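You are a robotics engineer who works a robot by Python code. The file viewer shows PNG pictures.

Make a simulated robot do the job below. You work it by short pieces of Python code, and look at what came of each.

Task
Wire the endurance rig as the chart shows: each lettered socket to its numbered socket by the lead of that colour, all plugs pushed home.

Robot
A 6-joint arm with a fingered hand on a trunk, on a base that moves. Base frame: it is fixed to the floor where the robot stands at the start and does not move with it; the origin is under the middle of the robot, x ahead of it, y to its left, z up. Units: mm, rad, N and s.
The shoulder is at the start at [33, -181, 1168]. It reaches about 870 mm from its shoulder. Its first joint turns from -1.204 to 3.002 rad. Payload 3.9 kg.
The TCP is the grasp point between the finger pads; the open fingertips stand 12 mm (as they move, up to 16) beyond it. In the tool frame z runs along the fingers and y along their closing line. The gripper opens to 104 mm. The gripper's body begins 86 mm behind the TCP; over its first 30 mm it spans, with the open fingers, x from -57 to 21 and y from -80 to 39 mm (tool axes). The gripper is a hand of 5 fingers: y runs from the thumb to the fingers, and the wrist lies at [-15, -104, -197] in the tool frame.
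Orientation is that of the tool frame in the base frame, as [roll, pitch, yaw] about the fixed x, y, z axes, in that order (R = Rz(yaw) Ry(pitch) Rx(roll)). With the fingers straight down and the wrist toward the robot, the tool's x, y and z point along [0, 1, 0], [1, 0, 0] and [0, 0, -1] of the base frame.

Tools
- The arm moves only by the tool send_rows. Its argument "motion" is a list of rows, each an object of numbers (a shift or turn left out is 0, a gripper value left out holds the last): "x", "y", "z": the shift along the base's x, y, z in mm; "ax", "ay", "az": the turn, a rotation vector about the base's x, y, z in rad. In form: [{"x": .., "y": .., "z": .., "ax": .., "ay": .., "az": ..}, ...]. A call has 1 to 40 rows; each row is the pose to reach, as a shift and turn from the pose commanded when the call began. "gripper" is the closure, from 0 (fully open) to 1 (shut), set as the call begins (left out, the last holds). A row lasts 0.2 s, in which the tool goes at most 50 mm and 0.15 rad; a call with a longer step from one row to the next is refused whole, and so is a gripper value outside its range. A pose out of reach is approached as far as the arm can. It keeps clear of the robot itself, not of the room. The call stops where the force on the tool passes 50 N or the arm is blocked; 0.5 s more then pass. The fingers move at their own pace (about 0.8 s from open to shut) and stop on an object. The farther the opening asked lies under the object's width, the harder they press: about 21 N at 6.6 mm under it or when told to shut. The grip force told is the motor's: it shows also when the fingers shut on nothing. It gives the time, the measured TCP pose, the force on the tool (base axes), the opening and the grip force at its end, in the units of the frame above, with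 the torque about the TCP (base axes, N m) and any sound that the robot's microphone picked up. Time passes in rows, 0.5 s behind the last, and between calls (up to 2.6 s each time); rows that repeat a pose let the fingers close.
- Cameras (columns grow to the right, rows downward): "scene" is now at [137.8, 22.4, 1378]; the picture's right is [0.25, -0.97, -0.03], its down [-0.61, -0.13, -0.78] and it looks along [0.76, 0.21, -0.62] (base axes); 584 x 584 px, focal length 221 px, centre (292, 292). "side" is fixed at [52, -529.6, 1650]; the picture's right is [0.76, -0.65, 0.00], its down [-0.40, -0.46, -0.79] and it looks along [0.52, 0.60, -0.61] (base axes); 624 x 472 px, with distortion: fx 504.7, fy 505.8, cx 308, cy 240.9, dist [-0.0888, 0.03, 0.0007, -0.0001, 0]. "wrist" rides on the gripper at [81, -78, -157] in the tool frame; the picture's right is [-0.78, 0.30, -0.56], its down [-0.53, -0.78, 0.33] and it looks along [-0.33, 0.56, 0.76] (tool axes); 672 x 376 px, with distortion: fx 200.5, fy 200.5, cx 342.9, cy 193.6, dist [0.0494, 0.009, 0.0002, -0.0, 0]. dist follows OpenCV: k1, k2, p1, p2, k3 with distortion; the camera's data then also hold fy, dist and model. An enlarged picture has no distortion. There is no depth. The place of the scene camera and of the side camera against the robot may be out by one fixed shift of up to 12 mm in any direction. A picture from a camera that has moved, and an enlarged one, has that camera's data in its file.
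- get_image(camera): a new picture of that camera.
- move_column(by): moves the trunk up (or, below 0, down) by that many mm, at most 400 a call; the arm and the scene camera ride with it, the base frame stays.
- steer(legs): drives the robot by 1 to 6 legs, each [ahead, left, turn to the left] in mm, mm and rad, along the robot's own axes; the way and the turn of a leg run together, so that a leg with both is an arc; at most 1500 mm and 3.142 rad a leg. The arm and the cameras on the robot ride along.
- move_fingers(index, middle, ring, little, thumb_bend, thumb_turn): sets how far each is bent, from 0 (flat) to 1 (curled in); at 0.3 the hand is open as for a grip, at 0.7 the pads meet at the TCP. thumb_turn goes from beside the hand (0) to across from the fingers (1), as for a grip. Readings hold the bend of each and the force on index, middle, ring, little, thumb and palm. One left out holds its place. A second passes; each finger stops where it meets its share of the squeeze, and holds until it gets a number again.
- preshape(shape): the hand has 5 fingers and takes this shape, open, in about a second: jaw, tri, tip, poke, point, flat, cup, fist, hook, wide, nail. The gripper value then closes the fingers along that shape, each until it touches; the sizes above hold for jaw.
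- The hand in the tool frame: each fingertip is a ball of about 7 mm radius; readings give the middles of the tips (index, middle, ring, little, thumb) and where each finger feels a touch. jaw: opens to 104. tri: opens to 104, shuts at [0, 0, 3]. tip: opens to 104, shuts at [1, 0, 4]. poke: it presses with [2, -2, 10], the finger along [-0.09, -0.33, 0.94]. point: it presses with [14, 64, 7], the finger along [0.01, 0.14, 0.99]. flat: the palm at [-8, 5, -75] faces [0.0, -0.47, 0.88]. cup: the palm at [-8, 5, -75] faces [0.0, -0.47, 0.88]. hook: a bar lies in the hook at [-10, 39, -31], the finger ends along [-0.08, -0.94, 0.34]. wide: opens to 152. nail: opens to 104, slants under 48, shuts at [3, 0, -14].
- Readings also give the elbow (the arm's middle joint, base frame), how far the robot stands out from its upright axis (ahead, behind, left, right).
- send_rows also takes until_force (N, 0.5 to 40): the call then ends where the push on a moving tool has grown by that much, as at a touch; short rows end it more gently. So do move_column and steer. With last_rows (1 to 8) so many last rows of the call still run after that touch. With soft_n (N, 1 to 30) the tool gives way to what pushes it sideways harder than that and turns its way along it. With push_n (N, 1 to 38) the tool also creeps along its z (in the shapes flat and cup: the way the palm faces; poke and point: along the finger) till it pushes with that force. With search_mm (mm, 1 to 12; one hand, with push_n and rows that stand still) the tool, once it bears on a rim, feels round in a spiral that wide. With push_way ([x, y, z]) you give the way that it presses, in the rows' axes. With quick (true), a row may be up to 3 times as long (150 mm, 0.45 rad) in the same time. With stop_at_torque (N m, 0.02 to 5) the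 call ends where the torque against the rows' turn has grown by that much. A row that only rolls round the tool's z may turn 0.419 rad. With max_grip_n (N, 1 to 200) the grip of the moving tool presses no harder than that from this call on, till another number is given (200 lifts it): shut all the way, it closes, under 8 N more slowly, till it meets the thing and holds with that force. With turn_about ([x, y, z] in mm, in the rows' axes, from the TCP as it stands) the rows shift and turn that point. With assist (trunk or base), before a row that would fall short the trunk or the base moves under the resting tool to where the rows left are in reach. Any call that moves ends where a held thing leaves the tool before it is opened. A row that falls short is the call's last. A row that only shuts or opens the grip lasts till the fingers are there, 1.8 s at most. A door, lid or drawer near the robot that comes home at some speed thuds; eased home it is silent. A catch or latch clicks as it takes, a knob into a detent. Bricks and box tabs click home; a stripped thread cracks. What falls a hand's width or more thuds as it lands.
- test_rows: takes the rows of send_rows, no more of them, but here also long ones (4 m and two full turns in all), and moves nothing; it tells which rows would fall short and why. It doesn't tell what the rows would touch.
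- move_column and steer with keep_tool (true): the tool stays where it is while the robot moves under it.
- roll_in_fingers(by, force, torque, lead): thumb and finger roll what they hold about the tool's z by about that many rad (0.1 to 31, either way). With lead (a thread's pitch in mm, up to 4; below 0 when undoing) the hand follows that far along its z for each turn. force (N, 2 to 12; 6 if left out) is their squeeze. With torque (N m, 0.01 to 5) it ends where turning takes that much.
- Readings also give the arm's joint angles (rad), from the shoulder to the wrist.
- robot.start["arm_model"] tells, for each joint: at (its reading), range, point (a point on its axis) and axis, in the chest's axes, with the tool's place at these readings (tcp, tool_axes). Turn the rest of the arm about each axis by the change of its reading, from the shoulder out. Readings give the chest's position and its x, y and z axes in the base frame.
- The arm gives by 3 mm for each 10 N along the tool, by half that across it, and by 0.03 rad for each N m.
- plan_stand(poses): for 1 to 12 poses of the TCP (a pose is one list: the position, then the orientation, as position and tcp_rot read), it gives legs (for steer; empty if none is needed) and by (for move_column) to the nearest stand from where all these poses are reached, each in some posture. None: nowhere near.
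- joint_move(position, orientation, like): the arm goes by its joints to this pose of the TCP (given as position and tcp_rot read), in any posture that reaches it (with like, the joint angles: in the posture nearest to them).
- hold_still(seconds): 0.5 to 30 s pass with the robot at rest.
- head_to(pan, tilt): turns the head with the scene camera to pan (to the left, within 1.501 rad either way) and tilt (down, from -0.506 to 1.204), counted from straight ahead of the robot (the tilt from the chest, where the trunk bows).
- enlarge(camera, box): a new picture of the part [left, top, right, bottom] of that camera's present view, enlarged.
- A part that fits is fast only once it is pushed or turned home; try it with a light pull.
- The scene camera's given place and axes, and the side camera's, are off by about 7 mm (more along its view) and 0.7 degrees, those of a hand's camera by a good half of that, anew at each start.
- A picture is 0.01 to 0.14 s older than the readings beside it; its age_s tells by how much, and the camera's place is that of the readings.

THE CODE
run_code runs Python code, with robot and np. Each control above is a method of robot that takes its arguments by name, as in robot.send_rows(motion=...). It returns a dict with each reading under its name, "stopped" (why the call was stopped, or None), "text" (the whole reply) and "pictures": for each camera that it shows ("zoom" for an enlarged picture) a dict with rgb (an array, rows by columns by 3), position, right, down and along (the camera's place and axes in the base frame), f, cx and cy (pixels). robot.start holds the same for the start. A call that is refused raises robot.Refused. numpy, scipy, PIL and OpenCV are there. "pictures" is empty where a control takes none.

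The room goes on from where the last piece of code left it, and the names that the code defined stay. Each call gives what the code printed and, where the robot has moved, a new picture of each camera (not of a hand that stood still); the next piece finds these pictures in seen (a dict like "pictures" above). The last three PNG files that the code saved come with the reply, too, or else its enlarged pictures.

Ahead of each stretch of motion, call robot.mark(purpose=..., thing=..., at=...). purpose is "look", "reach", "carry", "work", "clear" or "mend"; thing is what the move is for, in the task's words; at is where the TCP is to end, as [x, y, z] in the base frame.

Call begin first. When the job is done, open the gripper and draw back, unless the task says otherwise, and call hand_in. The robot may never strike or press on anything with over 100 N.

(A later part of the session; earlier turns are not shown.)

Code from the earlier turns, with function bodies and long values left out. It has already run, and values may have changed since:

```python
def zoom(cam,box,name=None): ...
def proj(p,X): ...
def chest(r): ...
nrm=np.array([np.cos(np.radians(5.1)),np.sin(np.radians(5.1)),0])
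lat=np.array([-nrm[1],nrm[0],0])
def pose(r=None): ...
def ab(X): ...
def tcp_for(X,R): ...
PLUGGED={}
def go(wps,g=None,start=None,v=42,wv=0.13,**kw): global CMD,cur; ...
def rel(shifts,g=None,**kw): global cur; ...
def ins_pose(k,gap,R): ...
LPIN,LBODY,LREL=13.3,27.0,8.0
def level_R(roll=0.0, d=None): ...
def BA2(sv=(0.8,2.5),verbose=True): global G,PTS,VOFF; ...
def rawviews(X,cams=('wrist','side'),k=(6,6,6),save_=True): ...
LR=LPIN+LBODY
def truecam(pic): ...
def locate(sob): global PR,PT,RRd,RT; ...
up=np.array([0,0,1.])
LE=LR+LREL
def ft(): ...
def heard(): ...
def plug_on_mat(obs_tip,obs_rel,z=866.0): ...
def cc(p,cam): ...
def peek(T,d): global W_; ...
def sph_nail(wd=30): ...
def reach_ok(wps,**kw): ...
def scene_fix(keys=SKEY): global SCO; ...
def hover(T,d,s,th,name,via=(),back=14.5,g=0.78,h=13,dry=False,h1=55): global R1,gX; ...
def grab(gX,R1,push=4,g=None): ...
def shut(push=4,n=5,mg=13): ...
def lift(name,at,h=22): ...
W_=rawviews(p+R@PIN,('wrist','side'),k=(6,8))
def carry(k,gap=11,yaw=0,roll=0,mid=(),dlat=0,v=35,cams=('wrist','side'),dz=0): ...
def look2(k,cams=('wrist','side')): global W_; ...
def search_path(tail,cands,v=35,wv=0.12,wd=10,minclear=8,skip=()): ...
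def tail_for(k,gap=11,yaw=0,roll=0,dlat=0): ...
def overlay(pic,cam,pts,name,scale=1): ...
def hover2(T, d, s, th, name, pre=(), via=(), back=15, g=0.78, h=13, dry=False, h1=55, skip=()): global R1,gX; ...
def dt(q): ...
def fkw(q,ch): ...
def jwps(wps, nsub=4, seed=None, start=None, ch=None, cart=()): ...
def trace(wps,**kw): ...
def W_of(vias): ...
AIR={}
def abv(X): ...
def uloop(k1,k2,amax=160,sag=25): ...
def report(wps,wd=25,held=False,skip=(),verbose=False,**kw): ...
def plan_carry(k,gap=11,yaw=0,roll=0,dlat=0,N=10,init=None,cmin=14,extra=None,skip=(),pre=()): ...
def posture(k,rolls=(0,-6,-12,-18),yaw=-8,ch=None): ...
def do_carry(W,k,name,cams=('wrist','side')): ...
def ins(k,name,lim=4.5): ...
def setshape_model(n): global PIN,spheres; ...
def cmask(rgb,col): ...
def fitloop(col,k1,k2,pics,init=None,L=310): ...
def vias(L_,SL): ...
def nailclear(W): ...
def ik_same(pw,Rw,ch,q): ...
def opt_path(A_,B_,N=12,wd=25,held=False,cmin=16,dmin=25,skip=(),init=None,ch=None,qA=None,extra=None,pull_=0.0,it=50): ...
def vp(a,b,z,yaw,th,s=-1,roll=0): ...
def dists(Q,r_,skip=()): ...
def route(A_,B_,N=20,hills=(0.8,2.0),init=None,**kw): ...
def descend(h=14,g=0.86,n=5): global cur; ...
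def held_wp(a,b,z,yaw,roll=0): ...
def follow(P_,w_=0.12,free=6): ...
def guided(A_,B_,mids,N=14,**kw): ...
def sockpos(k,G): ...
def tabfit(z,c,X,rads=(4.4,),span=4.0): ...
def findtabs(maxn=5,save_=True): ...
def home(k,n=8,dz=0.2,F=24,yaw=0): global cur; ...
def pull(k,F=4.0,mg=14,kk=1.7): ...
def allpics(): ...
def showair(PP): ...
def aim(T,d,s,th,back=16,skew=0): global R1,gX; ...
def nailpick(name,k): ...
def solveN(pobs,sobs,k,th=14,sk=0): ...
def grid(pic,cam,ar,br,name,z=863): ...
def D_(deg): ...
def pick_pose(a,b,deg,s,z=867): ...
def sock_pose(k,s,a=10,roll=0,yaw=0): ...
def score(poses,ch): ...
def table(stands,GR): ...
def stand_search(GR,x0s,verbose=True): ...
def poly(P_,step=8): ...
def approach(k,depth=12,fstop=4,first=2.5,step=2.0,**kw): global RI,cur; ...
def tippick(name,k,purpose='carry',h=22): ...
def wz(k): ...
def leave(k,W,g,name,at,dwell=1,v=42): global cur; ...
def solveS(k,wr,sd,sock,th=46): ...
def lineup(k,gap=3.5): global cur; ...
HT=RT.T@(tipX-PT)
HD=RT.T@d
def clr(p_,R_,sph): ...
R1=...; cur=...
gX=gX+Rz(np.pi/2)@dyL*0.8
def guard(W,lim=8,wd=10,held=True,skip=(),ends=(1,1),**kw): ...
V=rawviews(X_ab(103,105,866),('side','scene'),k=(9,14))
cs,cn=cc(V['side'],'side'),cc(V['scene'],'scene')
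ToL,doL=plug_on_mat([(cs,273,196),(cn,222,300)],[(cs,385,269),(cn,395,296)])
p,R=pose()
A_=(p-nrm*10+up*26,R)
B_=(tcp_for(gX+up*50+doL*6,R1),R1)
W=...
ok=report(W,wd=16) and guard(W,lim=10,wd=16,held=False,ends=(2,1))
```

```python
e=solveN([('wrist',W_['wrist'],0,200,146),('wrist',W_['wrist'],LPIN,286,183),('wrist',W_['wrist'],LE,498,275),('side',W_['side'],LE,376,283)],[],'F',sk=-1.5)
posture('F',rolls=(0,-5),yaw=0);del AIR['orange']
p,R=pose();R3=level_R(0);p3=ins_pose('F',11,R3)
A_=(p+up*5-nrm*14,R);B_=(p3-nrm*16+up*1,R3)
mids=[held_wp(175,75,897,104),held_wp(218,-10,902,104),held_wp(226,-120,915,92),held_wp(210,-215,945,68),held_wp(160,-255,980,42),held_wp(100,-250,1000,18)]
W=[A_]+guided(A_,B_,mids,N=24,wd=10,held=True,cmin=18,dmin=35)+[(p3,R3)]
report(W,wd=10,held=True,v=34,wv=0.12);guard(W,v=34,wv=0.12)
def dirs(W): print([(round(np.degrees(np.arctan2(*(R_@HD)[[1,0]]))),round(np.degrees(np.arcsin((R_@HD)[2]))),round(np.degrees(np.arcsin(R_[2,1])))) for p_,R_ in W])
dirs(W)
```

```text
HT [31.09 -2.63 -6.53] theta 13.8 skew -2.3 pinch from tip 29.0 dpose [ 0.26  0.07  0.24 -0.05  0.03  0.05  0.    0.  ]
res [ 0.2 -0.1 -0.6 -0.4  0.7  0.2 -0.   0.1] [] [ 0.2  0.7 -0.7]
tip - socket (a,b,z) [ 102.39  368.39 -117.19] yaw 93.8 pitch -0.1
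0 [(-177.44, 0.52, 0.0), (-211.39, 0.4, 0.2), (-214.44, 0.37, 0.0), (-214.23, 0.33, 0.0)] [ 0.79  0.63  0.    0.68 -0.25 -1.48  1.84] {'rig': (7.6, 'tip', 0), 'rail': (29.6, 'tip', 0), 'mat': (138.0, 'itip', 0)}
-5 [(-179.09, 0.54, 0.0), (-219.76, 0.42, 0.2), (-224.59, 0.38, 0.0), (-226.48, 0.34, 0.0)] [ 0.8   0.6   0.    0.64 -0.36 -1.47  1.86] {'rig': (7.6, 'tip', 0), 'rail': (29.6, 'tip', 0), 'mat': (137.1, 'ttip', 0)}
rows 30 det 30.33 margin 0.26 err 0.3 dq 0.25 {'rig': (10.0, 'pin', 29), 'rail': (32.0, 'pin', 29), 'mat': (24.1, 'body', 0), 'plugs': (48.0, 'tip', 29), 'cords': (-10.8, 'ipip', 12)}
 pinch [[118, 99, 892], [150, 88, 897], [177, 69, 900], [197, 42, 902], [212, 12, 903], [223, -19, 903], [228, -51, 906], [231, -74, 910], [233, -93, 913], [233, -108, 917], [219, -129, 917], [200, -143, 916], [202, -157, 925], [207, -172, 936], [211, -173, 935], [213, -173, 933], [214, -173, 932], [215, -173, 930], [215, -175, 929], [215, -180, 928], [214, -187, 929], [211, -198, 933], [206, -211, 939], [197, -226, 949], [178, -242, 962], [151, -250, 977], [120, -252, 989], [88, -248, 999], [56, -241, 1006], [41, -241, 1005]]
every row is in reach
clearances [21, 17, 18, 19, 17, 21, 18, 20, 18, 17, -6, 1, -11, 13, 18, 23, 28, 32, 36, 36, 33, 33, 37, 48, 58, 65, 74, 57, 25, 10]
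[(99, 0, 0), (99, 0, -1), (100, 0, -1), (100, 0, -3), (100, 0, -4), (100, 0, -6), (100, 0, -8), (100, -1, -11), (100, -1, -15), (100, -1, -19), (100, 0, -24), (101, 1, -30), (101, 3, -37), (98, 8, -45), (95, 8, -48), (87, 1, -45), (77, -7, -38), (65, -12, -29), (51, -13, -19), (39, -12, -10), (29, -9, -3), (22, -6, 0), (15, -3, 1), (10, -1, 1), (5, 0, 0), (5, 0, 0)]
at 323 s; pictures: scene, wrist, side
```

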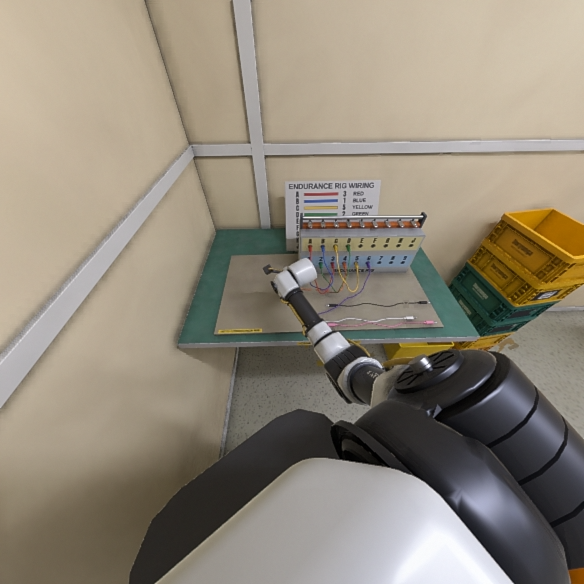

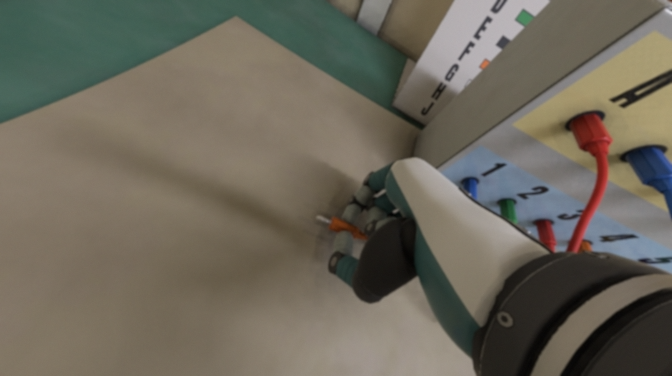

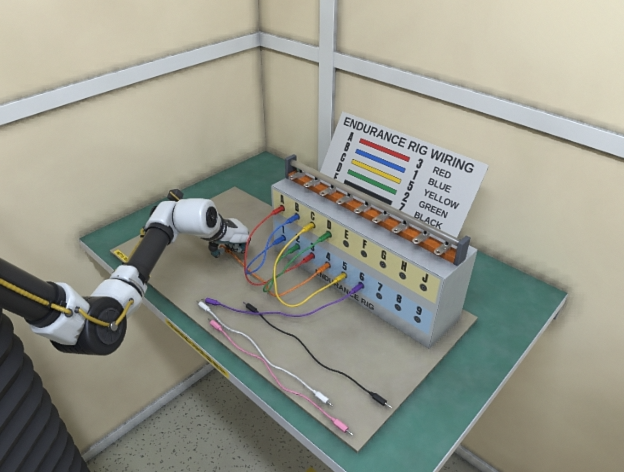

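```python
for X in ((218,-10,902),(222,-120,915),(208,-215,945),(160,-255,980)):
    print(X,[(y_,)+tuple(round(float(v_),2) for v_ in score([held_wp(*X,y_)],chest(cur))[0][:2]) for y_ in (100,80,60,45,30)])
mids=[held_wp(175,75,897,98),held_wp(215,-10,902,85),held_wp(218,-120,915,62),held_wp(200,-215,942,42),held_wp(155,-255,978,26),held_wp(100,-250,1000,13)]
W=[A_]+guided(A_,B_,mids,N=24,wd=10,held=True,cmin=18,dmin=45)+[(p3,R3)]
report(W,wd=10,held=True,v=34,wv=0.12);guard(W,v=34,wv=0.12);dirs(W)
```

```text
(218, -10, 902) [(100, 0.57, 124.2), (80, 0.41, 152.63), (60, 0.25, 192.18), (45, 0.17, 226.25), (30, 0.17, 259.67)]
(222, -120, 915) [(100, -1.0, 0.0), (80, 0.48, 33.63), (60, 0.52, 90.64), (45, 0.5, 128.49), (30, 0.32, 163.66)]
(208, -215, 945) [(100, -1.0, 0.0), (80, -1.0, 0.0), (60, -1.0, 0.0), (45, -1.0, 0.0), (30, 0.5, 12.36)]
(160, -255, 980) [(100, -1.0, 0.0), (80, -1.0, 0.0), (60, -1.0, 0.0), (45, -1.0, 0.0), (30, -1.0, 0.0)]
rows 21 det 141.8 margin 0.08 err 0.1 dq 0.16 {'rig': (10.0, 'pin', 20), 'rail': (32.0, 'pin', 20), 'mat': (24.1, 'rear', 0), 'plugs': (48.0, 'tip', 20), 'cords': (17.3, 'lmcp', 1)}
 pinch [[118, 99, 893], [149, 88, 896], [176, 68, 898], [194, 46, 900], [204, 22, 903], [211, -2, 905], [215, -26, 908], [217, -49, 911], [218, -73, 914], [218, -97, 917], [217, -121, 921], [215, -146, 926], [212, -171, 931], [208, -195, 939], [198, -219, 950], [177, -241, 964], [149, -250, 977], [118, -252, 989], [87, -248, 998], [56, -241, 1006], [41, -241, 1005]]
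every row is in reach
clearances [21, 17, 24, 32, 31, 20, 20, 31, 41, 39, 37, 34, 23, 31, 43, 50, 64, 66, 51, 25, 10]
[(99, 0, 0), (95, 1, -1), (91, 1, -2), (87, 1, -2), (82, 1, -2), (77, 0, -2), (71, 0, -2), (65, 0, -2), (60, 0, -1), (54, 0, 0), (48, 0, 0), (42, 0, 1), (36, 0, 2), (30, 0, 3), (25, 0, 4), (19, -1, 5), (14, -1, 5), (9, -1, 6), (5, -2, 7), (3, -2, 7), (2, -1, 6), (2, -1, 5), (3, -1, 3), (4, 0, 2), (5, 0, 0), (5, 0, 0)]
at 323 s; pictures: scene, wrist, side
```

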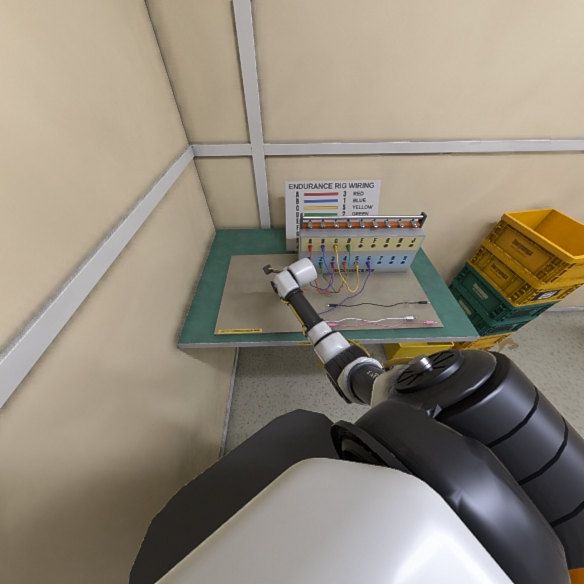

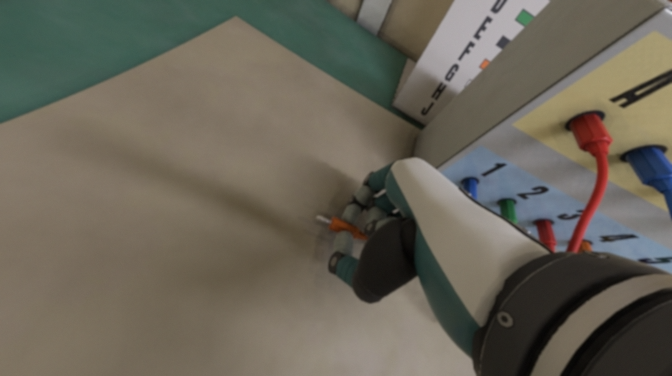

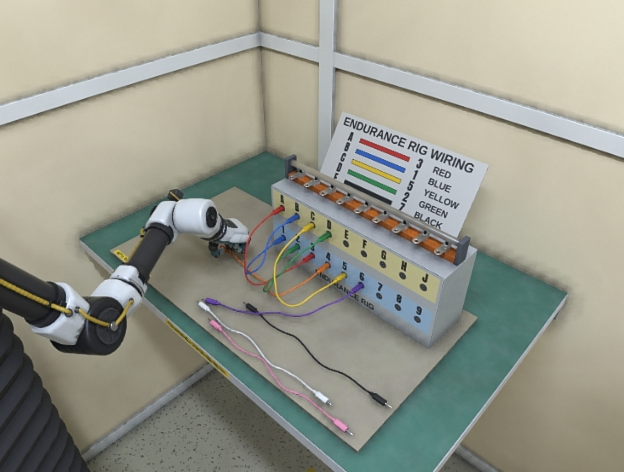

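```python
mids=[held_wp(175,75,897,96),held_wp(212,-10,905,78),held_wp(212,-105,930,52),held_wp(200,-180,960,28),held_wp(168,-235,985,12),held_wp(105,-248,1000,5)]
W=[A_]+guided(A_,B_,mids,N=24,wd=10,held=True,cmin=18,dmin=45)+[(p3,R3)]
ok=report(W,wd=10,held=True,v=32,wv=0.12) and guard(W,lim=12,v=32,wv=0.12);dirs(W)
if ok:
    robot.mark(purpose='carry',thing='orange lead, left plug to socket F',at=W[-1][0].tolist())
    go(W,v=32,wv=0.12);ft();print(cur['finger forces'],heard());look2('F',('wrist','side','scene'))
```

```text
rows 19 det 89.01 margin 0.23 err 0.1 dq 0.23 {'rig': (10.0, 'pin', 18), 'rail': (32.0, 'pin', 18), 'mat': (23.9, 'body', 0), 'plugs': (48.0, 'tip', 18), 'cords': (17.8, 'lmcp', 1)}
 pinch [[117, 99, 892], [146, 89, 897], [172, 73, 898], [191, 49, 901], [204, 21, 904], [212, -8, 908], [214, -38, 914], [214, -68, 922], [212, -97, 931], [209, -125, 941], [204, -152, 952], [198, -178, 962], [188, -203, 971], [172, -227, 981], [145, -239, 991], [115, -243, 997], [85, -244, 1002], [55, -241, 1006], [41, -241, 1005]]
every row is in reach
clearances [21, 18, 23, 29, 32, 19, 20, 33, 33, 24, 22, 22, 44, 53, 64, 65, 54, 24, 10]
[(99, 0, 0), (95, 0, -1), (92, 0, -1), (89, 0, -1), (85, 0, -1), (81, 0, -1), (77, 0, 0), (72, 0, 0), (68, 0, 0), (63, 0, 1), (59, 0, 1), (55, 0, 2), (50, 0, 3), (46, 0, 4), (41, 0, 4), (37, 0, 5), (32, -1, 6), (28, -1, 7), (24, -1, 8), (20, 0, 8), (16, 0, 7), (13, 0, 5), (10, 0, 4), (8, 0, 2), (5, 0, 0), (5, 0, 0)]
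{'clock': 327.1, 'stopped': None, 'position': [613.2, -10.5, 990.8], 'tcp_rot': [3.14, -0.239, 0.048], 'wrist_force': [-0.4, 0.0, -0.2], 'grip_width': 6.3, 'grasp_force': 5.1, 'joint angles': [0.569, 0.682, 0.0, 1.031, -0.126, -1.662, 1.874]}
  err [ 0.05  2.02 -0.  ] [-0.09  0.09  0.23]
  tips [4.0, 8.9, -13.4] [3.2, -11.2, -15.4] touch [[2.1, 5.3, -12.2], None, None, None, [3.3, -6.6, -13.6]]
[7.2, 0.1, 0.0, 0.0, 7.4, 0.1] []
wrist tip,front,rear,relief,socket [[200.0, 134.0], [284.0, 170.0], [448.0, 241.0], [500.0, 264.0], [144.0, 99.0]]
side tip,front,rear,relief,socket [[373.0, 198.0], [339.0, 222.0], [269.0, 272.0], [245.0, 289.0], [401.0, 184.0]]
scene tip,front,rear,relief,socket [[289.0, 267.0], [296.0, 285.0], [311.0, 322.0], [316.0, 334.0], [287.0, 255.0]]
at 327 s; pictures: scene, wrist, side, a.png, b.png, c.png
```

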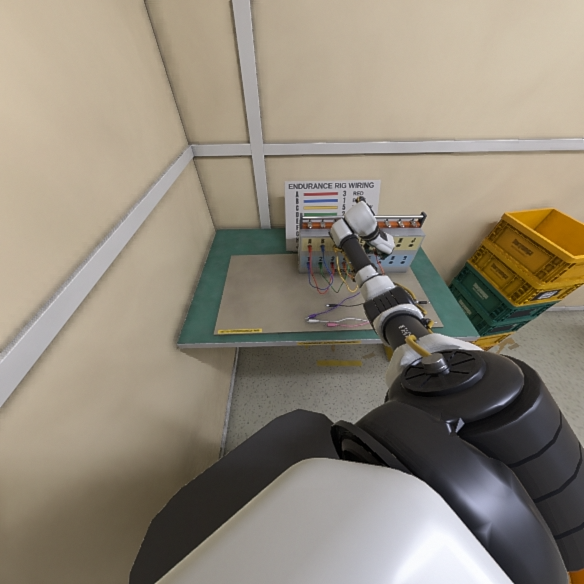

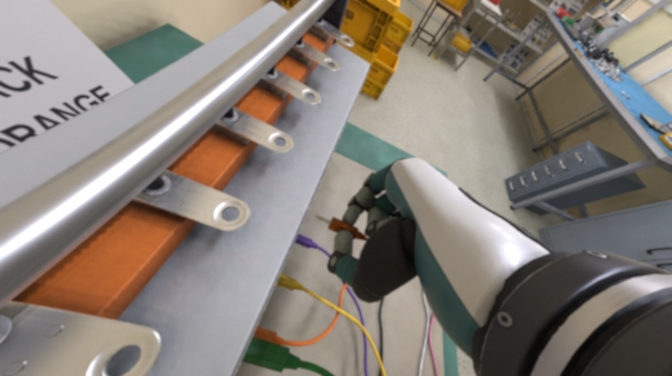

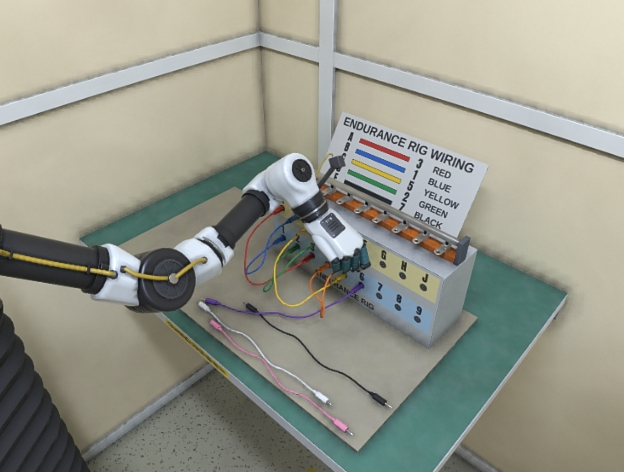

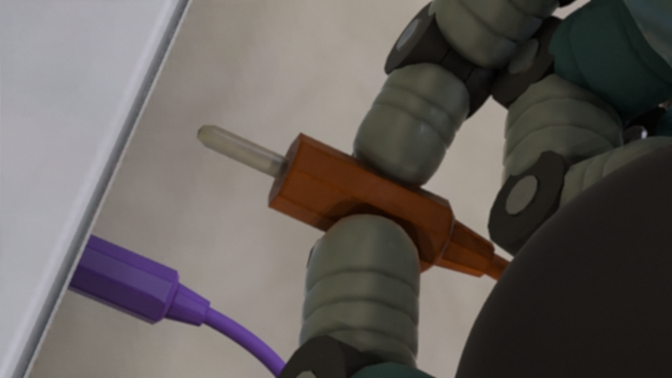

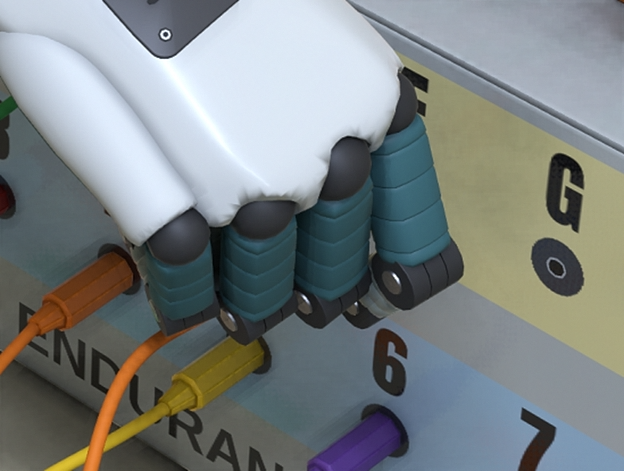

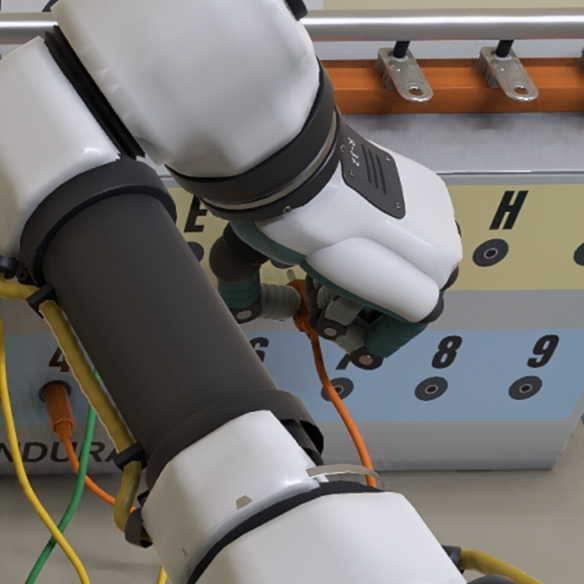

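```python
Wk=W_.copy();TB=findtabs(maxn=4)
e=solveN([('wrist',Wk['wrist'],0,197,133),('wrist',Wk['wrist'],LPIN,282,168),('wrist',Wk['wrist'],LE,492,262)],TB[:3],'F',th=13.5,sk=-2)
print(proj(truecam(Wk['wrist']),[sockpos('6',G)-nrm*35.7]).round())
if abs(e[1])<4.5 and abs(e[2])<4: ins('F','orange plug into socket F')
```

```text
E 10.5 3.2 [ 0.1 -1.3]; F 8.3 3.2 [-0.4 -0.6]; G 8.1 3.2 [-0.7 -0.1]; H 8.2 3.2 [-0.8  0.1]; 
HT [31.56 -2.49 -6.15] theta 13.0 skew -2.4 pinch from tip 29.4 dpose [-0.87  1.1   0.96 -1.59 -1.24  0.09  0.    0.  ]
res [-0.  -0.4 -0.6  0.2  0.8  0.1] [-0.3  0.5  0.1 -0.1  0.4 -0.3] [ 0.2  0.3 -0.7]
tip - socket (a,b,z) [9.65 2.52 0.79] yaw 0.2 pitch 0.9
[[214. 319.]]
{'clock': 329.0, 'stopped': "stopped in row 7: the force on the tool changed by as much as was asked; the commanded pose now lies on the row's line, as far along as the tool got", 'wrist_force': [-2.7, -1.1, -0.3], 'torque': [0.01, -0.02, 0.04], 'grasp_force': 7.3, 'finger forces': [6.4, 0.1, 0.0, 0.0, 6.6, 0.0]}
tip - socket [-1.36  0.08  0.69] force (in,lat,z) [-2.78 -0.87 -0.3 ] touch [[2.9, 4.6, -13.1], None, None, None, [2.6, -5.9, -12.1]] []
wrist tip,front,rear,relief,socket [[203.0, 132.0], [286.0, 168.0], [449.0, 240.0], [500.0, 262.0], [215.0, 144.0]]
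side tip,front,rear,relief,socket [[370.0, 199.0], [336.0, 223.0], [266.0, 272.0], [243.0, 288.0], [361.0, 200.0]]
at 329 s; pictures: scene, wrist, side, c.png, a.png, b.png
```

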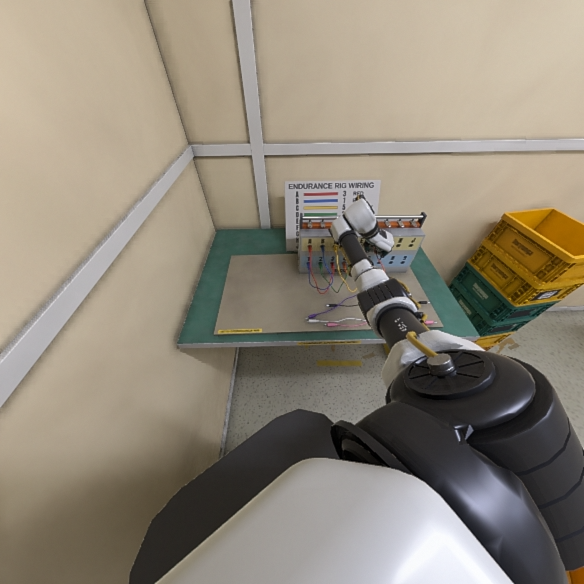

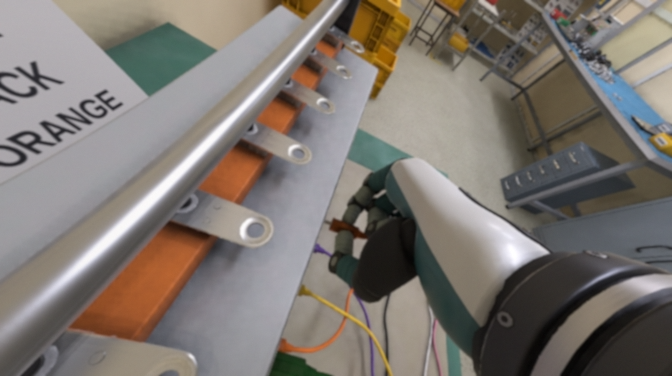

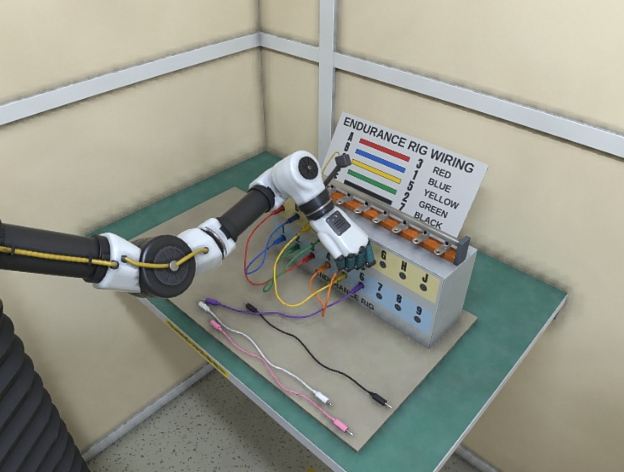

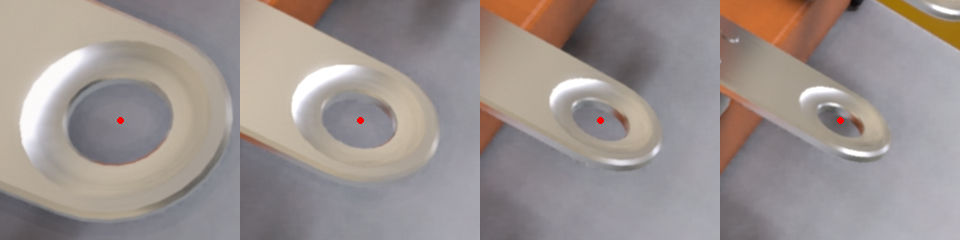

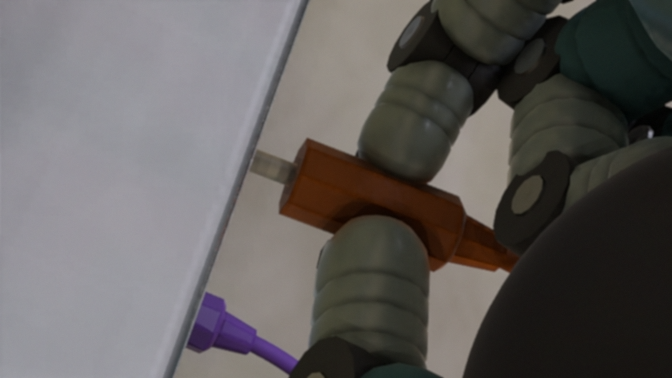

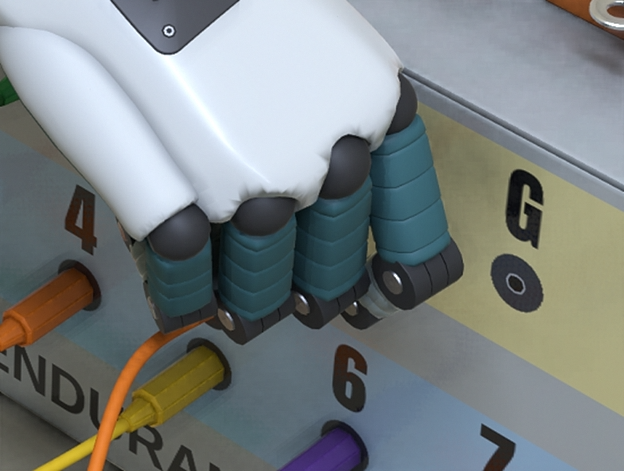

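```python
Wk=W_.copy();scene_fix();TB=findtabs(maxn=3,save_=False)
Zn=rawviews(sockpos('F',G)-nrm*12,('scene',),k=(24,))['scene']
e=solveN([('wrist',Wk['wrist'],6.5,254,162),('wrist',Wk['wrist'],LPIN,294,174),('wrist',Wk['wrist'],LE,503,258)],TB,'F',th=13.5,sk=-2)
print(proj(cc(Zn,'scene'),[sockpos('F',G),sockpos('G',G)]+[PT+RT@(HT-HD*L) for L in (0,LPIN,LR,LE)]).round())
```

```text
scene shift [-0.39  0.15] ['F', 'H', 'J', '7', '8', '9'] 0.9
E 8.2 3.2 [-0.2 -1.3]; F 6.4 3.2 [-0.3 -0.9]; G 6.4 2.8 [-3.4 -3. ]; 
HT [29.88 -3.04 -5.72] theta 12.7 skew -4.5 pinch from tip 28.0 dpose [ -1.88   1.52  -0.55   0.62  -0.88 -14.29   0.     0.  ]
res [-1.1 -1.5 -0.2  0.3  1.5  0.9] [-1.6 -0.  -3.4 -2.4  5.2  2.9] [ 0.3  0.2 -1.4]
tip - socket (a,b,z) [ 1.1   0.77 -1.61] yaw 1.0 pitch 0.3
[[289. 273.]
 [492. 271.]
 [286. 282.]
 [300. 317.]
 [332. 391.]
 [342. 416.]]
at 329 s; pictures: a.png
```

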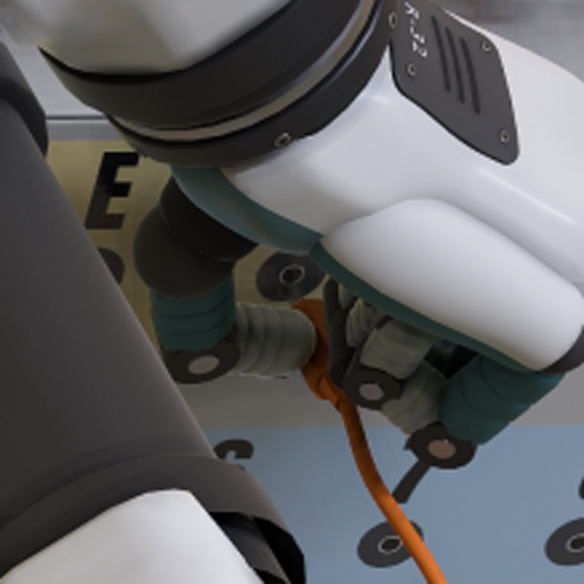

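```python
from PIL import Image
acc=np.mean([np.asarray(rawviews(sockpos('F',G)-nrm*12,('scene',),k=(24,),save_=False)['scene']['rgb']).astype(float) for _ in range(6)],0)
cr=acc[235:345,240:350];cr=np.clip((cr/255)**0.6*330-30,0,255)
Image.fromarray(cr.astype('uint8')).resize((770,770),Image.BICUBIC).save('a.png')
c_=cc(Zn,'scene');s_=sockpos('F',G);print(proj(c_,[s_,s_+lat,s_+up,s_-nrm]).round(1))
```

```text
[[289.5 273.4]
 [285.3 273.5]
 [290.6 270. ]
 [290.5 276. ]]
at 329 s; pictures: a.png
```

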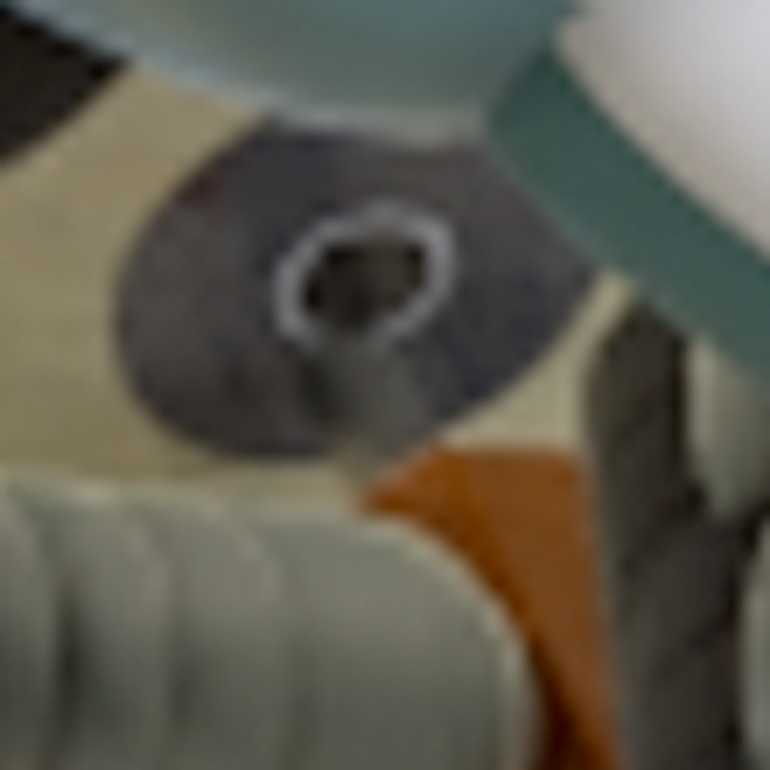

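```python
rel([-nrm*3.5,-nrm*3.5+up*2.0])
def scenezoom(k,n=6,name='a.png'):
    zs=[rawviews(sockpos(k,G)-nrm*12,('scene',),k=(24,),save_=False)['scene'] for _ in range(n)]
    acc=np.mean([np.asarray(z['rgb']).astype(float) for z in zs],0);c_=cc(zs[0],'scene');s_=sockpos(k,G);uv=proj(c_,[s_,s_+lat,s_+up,s_-nrm]);u,v=uv[0].astype(int)
    cr=acc[v-38:v+72,u-50:u+60];cr=np.clip((cr/255)**0.6*330-30,0,255);Image.fromarray(cr.astype('uint8')).resize((770,770),Image.BICUBIC).save(name)
    print('per mm of b, z, a in the magnified picture',((uv[1:]-uv[0])*7).round(1).tolist());return (uv[1:]-uv[0])*7
J_=scenezoom('F',name='b.png');Wk['wrist']=rawviews(pose()[0]+pose()[1]@(HT-HD*22),('wrist',),k=(6,))['wrist'];TB=findtabs(maxn=2,save_=False)
```

```text
{'clock': 330.0, 'stopped': None, 'position': [621.9, -13.4, 993.6], 'wrist_force': [-0.2, 0.1, 0.0], 'torque': [0.01, -0.01, 0.01], 'grip_width': 6.5, 'grasp_force': 5.2, 'finger forces': [4.4, 0.0, 0.1, 0.0, 4.6, 0.0]}
per mm of b, z, a in the magnified picture [[-29.5, 0.3], [8.0, -24.1], [7.3, 18.2]]
E 8.2 3.2 [-1.  -0.9]; F 6.2 3.2 [-1.1 -1. ];
at 330 s; pictures: scene, wrist, side, b.png, a.png
```

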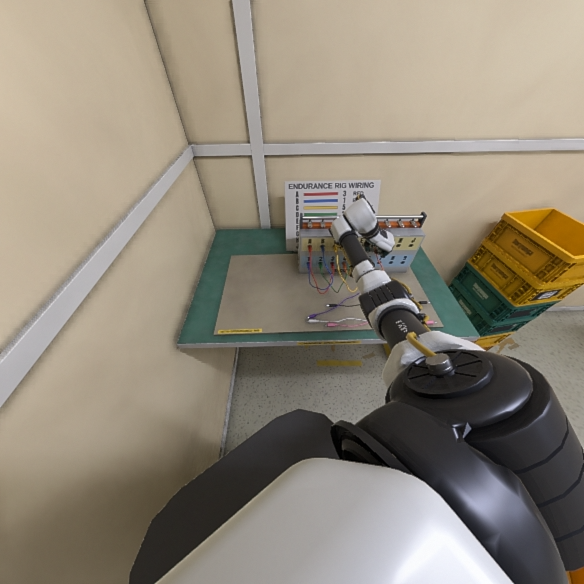

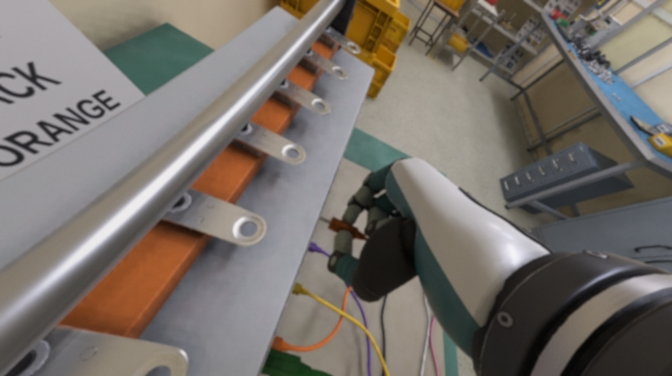

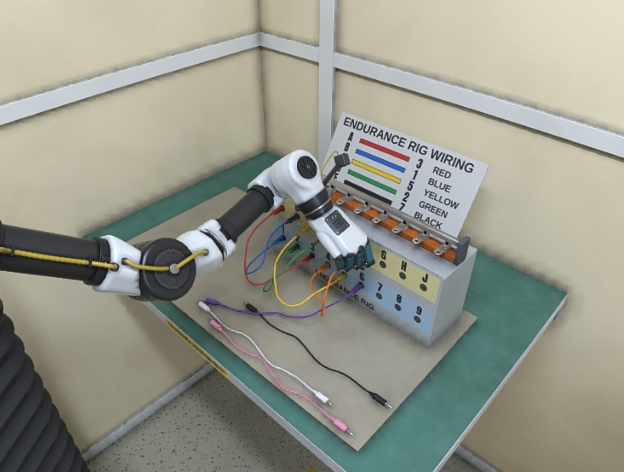

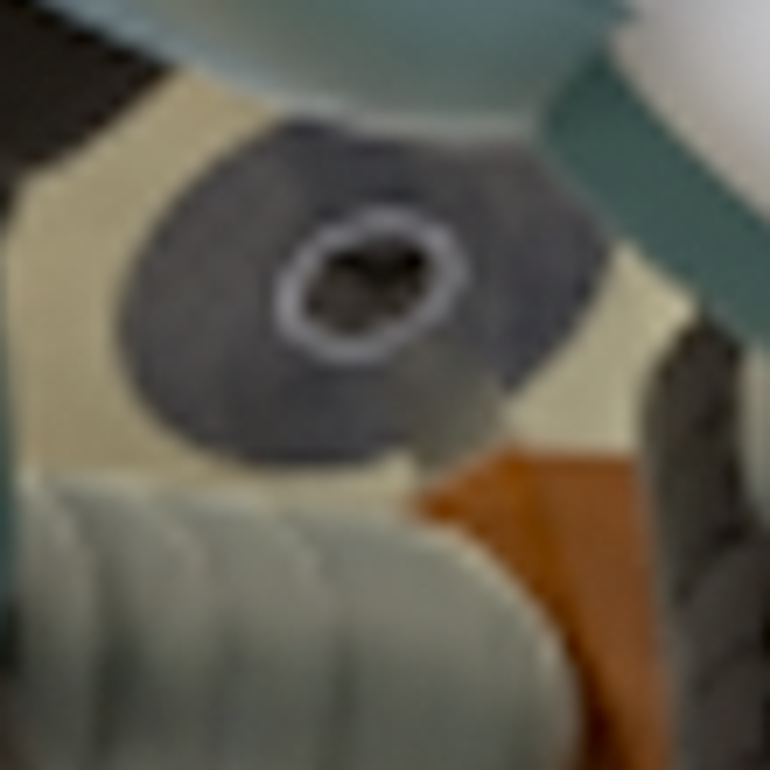

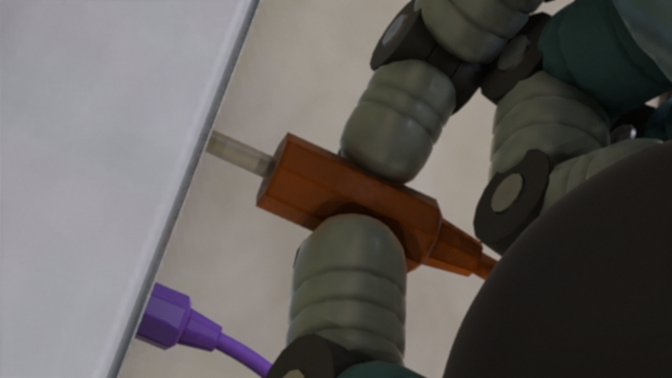

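```python
e=solveN([('wrist',Wk['wrist'],LPIN,273,168),('wrist',Wk['wrist'],LR,435,241),('wrist',Wk['wrist'],LE,482,264)],TB,'F',th=14,sk=-2)
def from_scene(J_,off,gap):
    r_=np.array(off)-J_[2]*(gap+2.0);return np.linalg.solve(J_[:2].T,r_)
print([from_scene(J_,(73,100),g_).round(1) for g_ in (e[0]-1,e[0],2.3)])
```

```text
HT [31.37 -2.16 -6.57] theta 13.1 skew -1.7 pinch from tip 29.0 dpose [-1.27  0.28 -0.23 -0.21 -0.73 -0.06  0.    0.  ]
res [-0.5 -0.2 -0.4 -0.   1.1  0. ] [-0.2  0.   0.3  0.2] [ 0.2  0.5 -0.7]
tip - socket (a,b,z) [ 1.79 -0.31  2.65] yaw -0.9 pitch -0.1
[array([-2.3, -2.1]), array([-1.9, -1.3]), array([-1.7, -0.9])]
at 330 s; pictures: none, as the robot has not moved
```

```python
import inspect
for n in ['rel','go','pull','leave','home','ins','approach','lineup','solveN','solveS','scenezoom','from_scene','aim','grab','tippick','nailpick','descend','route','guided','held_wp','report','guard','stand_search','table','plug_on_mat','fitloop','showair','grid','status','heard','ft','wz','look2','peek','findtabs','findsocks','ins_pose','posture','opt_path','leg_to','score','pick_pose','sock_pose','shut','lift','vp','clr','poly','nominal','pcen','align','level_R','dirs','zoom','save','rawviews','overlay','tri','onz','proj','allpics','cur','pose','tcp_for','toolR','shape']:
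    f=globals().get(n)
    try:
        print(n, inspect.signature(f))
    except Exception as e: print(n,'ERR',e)
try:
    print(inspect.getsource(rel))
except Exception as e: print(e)
print(PLUGGED)
print(cur())
```

```text
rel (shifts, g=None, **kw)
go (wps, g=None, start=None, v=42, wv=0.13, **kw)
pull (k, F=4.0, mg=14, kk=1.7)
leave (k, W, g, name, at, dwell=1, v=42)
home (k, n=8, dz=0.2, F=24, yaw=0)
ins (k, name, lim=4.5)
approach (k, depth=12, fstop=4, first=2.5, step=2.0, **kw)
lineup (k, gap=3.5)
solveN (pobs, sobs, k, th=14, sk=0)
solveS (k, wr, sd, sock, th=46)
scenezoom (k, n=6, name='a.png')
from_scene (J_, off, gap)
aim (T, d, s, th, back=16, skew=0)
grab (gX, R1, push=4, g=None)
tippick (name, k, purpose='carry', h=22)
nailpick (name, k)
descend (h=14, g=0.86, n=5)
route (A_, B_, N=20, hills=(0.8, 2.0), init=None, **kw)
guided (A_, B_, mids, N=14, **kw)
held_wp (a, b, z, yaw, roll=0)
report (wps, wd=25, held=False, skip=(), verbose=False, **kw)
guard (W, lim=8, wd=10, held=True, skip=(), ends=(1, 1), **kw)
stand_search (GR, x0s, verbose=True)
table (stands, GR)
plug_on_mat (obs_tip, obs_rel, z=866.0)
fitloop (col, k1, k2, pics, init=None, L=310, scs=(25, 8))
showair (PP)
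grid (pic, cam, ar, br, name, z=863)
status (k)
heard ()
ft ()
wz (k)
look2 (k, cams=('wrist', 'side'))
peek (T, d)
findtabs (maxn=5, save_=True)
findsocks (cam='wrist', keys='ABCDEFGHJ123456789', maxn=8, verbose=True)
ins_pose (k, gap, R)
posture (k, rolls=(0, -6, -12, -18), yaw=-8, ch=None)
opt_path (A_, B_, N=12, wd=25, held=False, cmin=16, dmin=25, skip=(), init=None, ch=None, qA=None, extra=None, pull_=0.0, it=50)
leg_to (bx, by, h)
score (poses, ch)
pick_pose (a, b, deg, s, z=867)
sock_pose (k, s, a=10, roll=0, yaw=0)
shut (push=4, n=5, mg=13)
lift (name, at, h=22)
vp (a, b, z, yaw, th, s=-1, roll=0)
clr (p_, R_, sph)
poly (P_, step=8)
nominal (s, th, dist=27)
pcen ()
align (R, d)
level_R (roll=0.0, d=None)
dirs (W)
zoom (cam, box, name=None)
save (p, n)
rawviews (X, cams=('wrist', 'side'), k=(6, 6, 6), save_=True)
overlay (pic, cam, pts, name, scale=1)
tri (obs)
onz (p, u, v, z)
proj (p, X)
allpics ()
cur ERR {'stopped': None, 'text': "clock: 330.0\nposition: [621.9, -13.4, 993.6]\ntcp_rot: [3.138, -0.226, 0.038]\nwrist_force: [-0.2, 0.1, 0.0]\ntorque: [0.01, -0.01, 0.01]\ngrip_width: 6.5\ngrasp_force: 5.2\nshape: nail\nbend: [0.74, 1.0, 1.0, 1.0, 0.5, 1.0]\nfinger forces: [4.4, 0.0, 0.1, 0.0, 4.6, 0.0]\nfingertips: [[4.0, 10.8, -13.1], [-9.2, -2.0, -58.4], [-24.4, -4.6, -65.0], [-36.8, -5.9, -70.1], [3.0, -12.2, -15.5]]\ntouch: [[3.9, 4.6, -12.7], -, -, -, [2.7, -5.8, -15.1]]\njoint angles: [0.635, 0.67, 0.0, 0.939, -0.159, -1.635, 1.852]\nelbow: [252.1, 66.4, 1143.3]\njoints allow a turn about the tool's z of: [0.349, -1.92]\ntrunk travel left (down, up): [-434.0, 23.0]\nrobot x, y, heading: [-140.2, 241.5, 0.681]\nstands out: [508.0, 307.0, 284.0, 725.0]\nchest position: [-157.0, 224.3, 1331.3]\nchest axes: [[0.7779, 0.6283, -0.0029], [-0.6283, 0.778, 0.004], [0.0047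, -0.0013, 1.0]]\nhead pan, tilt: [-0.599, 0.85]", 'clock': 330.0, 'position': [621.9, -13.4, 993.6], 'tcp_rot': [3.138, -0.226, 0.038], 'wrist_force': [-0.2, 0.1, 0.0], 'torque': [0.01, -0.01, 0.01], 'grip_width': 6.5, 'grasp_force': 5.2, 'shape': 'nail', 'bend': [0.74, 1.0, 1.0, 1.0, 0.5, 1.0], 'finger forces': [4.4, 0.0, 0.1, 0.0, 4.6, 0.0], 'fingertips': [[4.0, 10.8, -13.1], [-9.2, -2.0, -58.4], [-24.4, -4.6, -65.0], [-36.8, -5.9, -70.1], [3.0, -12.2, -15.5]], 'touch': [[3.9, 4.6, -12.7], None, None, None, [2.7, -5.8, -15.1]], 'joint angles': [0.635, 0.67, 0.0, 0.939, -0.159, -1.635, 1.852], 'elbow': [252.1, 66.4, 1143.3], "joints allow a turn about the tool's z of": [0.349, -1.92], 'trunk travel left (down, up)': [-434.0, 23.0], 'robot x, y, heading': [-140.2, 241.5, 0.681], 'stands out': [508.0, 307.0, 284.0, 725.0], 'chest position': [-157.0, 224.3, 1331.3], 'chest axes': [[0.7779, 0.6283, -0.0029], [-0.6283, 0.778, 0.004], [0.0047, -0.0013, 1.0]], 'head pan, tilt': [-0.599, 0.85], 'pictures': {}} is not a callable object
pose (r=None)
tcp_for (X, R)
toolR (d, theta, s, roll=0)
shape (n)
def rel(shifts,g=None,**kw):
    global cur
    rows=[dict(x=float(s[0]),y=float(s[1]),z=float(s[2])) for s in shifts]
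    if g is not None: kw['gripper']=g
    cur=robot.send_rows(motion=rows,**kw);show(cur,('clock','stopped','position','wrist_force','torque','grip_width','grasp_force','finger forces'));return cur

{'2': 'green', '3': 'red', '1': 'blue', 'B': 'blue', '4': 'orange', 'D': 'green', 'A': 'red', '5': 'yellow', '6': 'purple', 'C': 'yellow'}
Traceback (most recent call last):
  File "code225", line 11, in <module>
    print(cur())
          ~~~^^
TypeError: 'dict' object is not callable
at 330 s; pictures: none, as the robot has not moved
```

```python
for c_,v_ in AIR.items(): print(c_,np.array(v_)[::max(1,len(v_)//8)].round().tolist())
```

```text
blue [[36.0, 0.0, 919.0], [75.0, 4.0, 912.0], [113.0, -2.0, 909.0], [144.0, -24.0, 925.0], [158.0, -53.0, 946.0], [141.0, -68.0, 972.0], [104.0, -58.0, 988.0], [67.0, -49.0, 998.0]]
green [[36.0, -48.0, 919.0], [68.0, -54.0, 915.0], [91.0, -70.0, 904.0], [117.0, -88.0, 895.0], [142.0, -101.0, 901.0], [147.0, -112.0, 929.0], [130.0, -125.0, 955.0], [108.0, -134.0, 976.0], [82.0, -139.0, 994.0], [52.0, -143.0, 1003.0]]
red [[36.0, -96.0, 919.0], [66.0, -88.0, 913.0], [95.0, -77.0, 904.0], [126.0, -69.0, 901.0], [150.0, -59.0, 919.0], [151.0, -37.0, 940.0], [131.0, -15.0, 952.0], [107.0, -1.0, 969.0], [82.0, 1.0, 988.0], [53.0, -1.0, 1001.0]]
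purple [[36.0, -240.0, 919.0], [52.0, -238.0, 915.0], [66.0, -233.0, 910.0], [78.0, -227.0, 904.0], [89.0, -218.0, 896.0], [99.0, -207.0, 889.0], [108.0, -196.0, 883.0], [117.0, -184.0, 877.0], [125.0, -171.0, 871.0], [132.0, -157.0, 866.0]]
yellow [[36.0, -192.0, 919.0], [75.0, -187.0, 917.0], [114.0, -184.0, 912.0], [150.0, -171.0, 919.0], [157.0, -145.0, 947.0], [137.0, -123.0, 973.0], [105.0, -108.0, 990.0], [67.0, -101.0, 999.0]]
at 330 s; pictures: none, as the robot has not moved
```

```python
J_=scenezoom('F')
zoom('side',[200,200,440,380],'b.png');zoom('wrist',[284,150,420,250],'c.png')
```

```text
per mm of b, z, a in the magnified picture [[-29.5, 0.3], [8.0, -24.1], [7.3, 18.2]]
at 330 s; pictures: a.png, b.png, c.png
```

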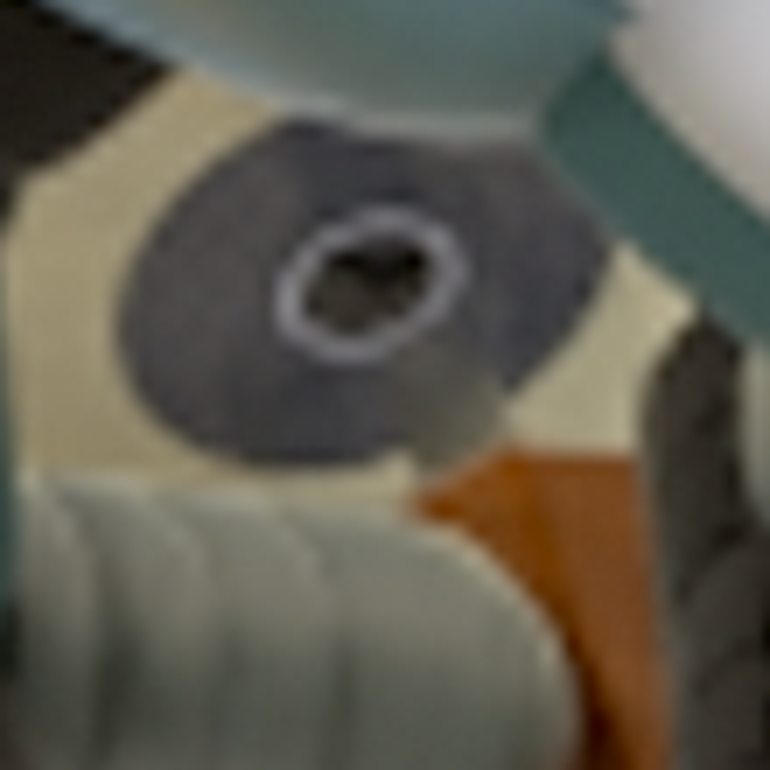

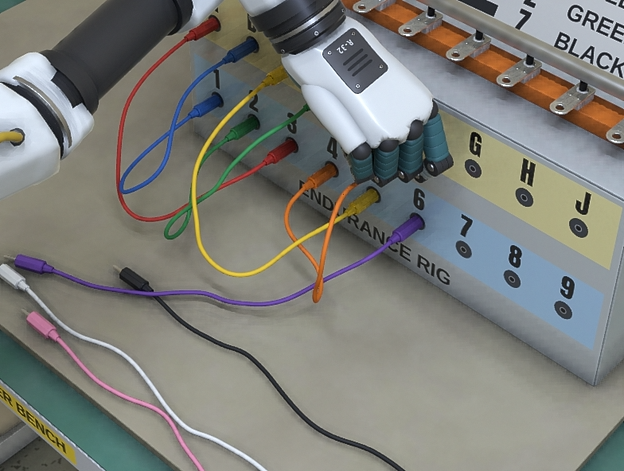

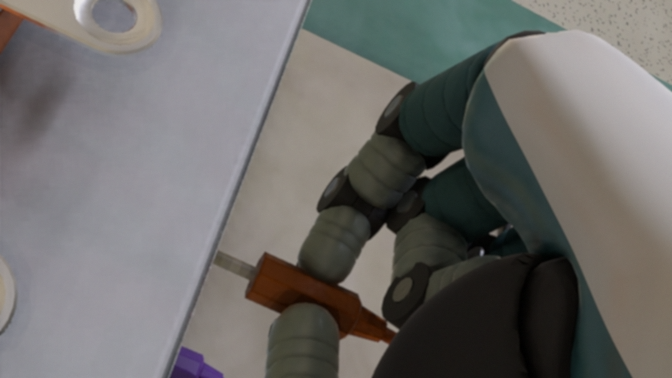

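```python
s=lat*1.5+up*0.9
robot.mark(purpose='work',thing='orange plug into socket F',at=(pose()[0]+s+nrm*15).tolist())
p0,_=pose()
rel([s]+[s+nrm*1.6*i for i in range(1,8)],until_force=4);ft();print(heard(),ab(pose()[0])-ab(p0))
scenezoom('F');zoom('wrist',[284,150,420,250],'c.png');
```

```text
{'clock': 332.3, 'stopped': "stopped in row 8: the force on the tool changed by as much as was asked; the commanded pose now lies on the row's line, as far along as the tool got", 'position': [629.6, -11.6, 994.0], 'wrist_force': [-1.1, 0.8, -0.5], 'torque': [0.0, -0.01, 0.0], 'grip_width': 6.5, 'grasp_force': 9.3, 'finger forces': [6.9, 0.1, 0.0, 0.1, 7.5, 0.0]}
  tips [2.8, 9.9, -13.1] [2.7, -11.1, -15.1] touch [[2.5, 4.8, -12.9], None, None, None, [3.0, -6.1, -12.5]]
[] [-7.82  1.14  0.4 ]
per mm of b, z, a in the magnified picture [[-29.5, 0.3], [8.0, -24.1], [7.3, 18.2]]
at 332 s; pictures: scene, wrist, side, a.png, c.png
```

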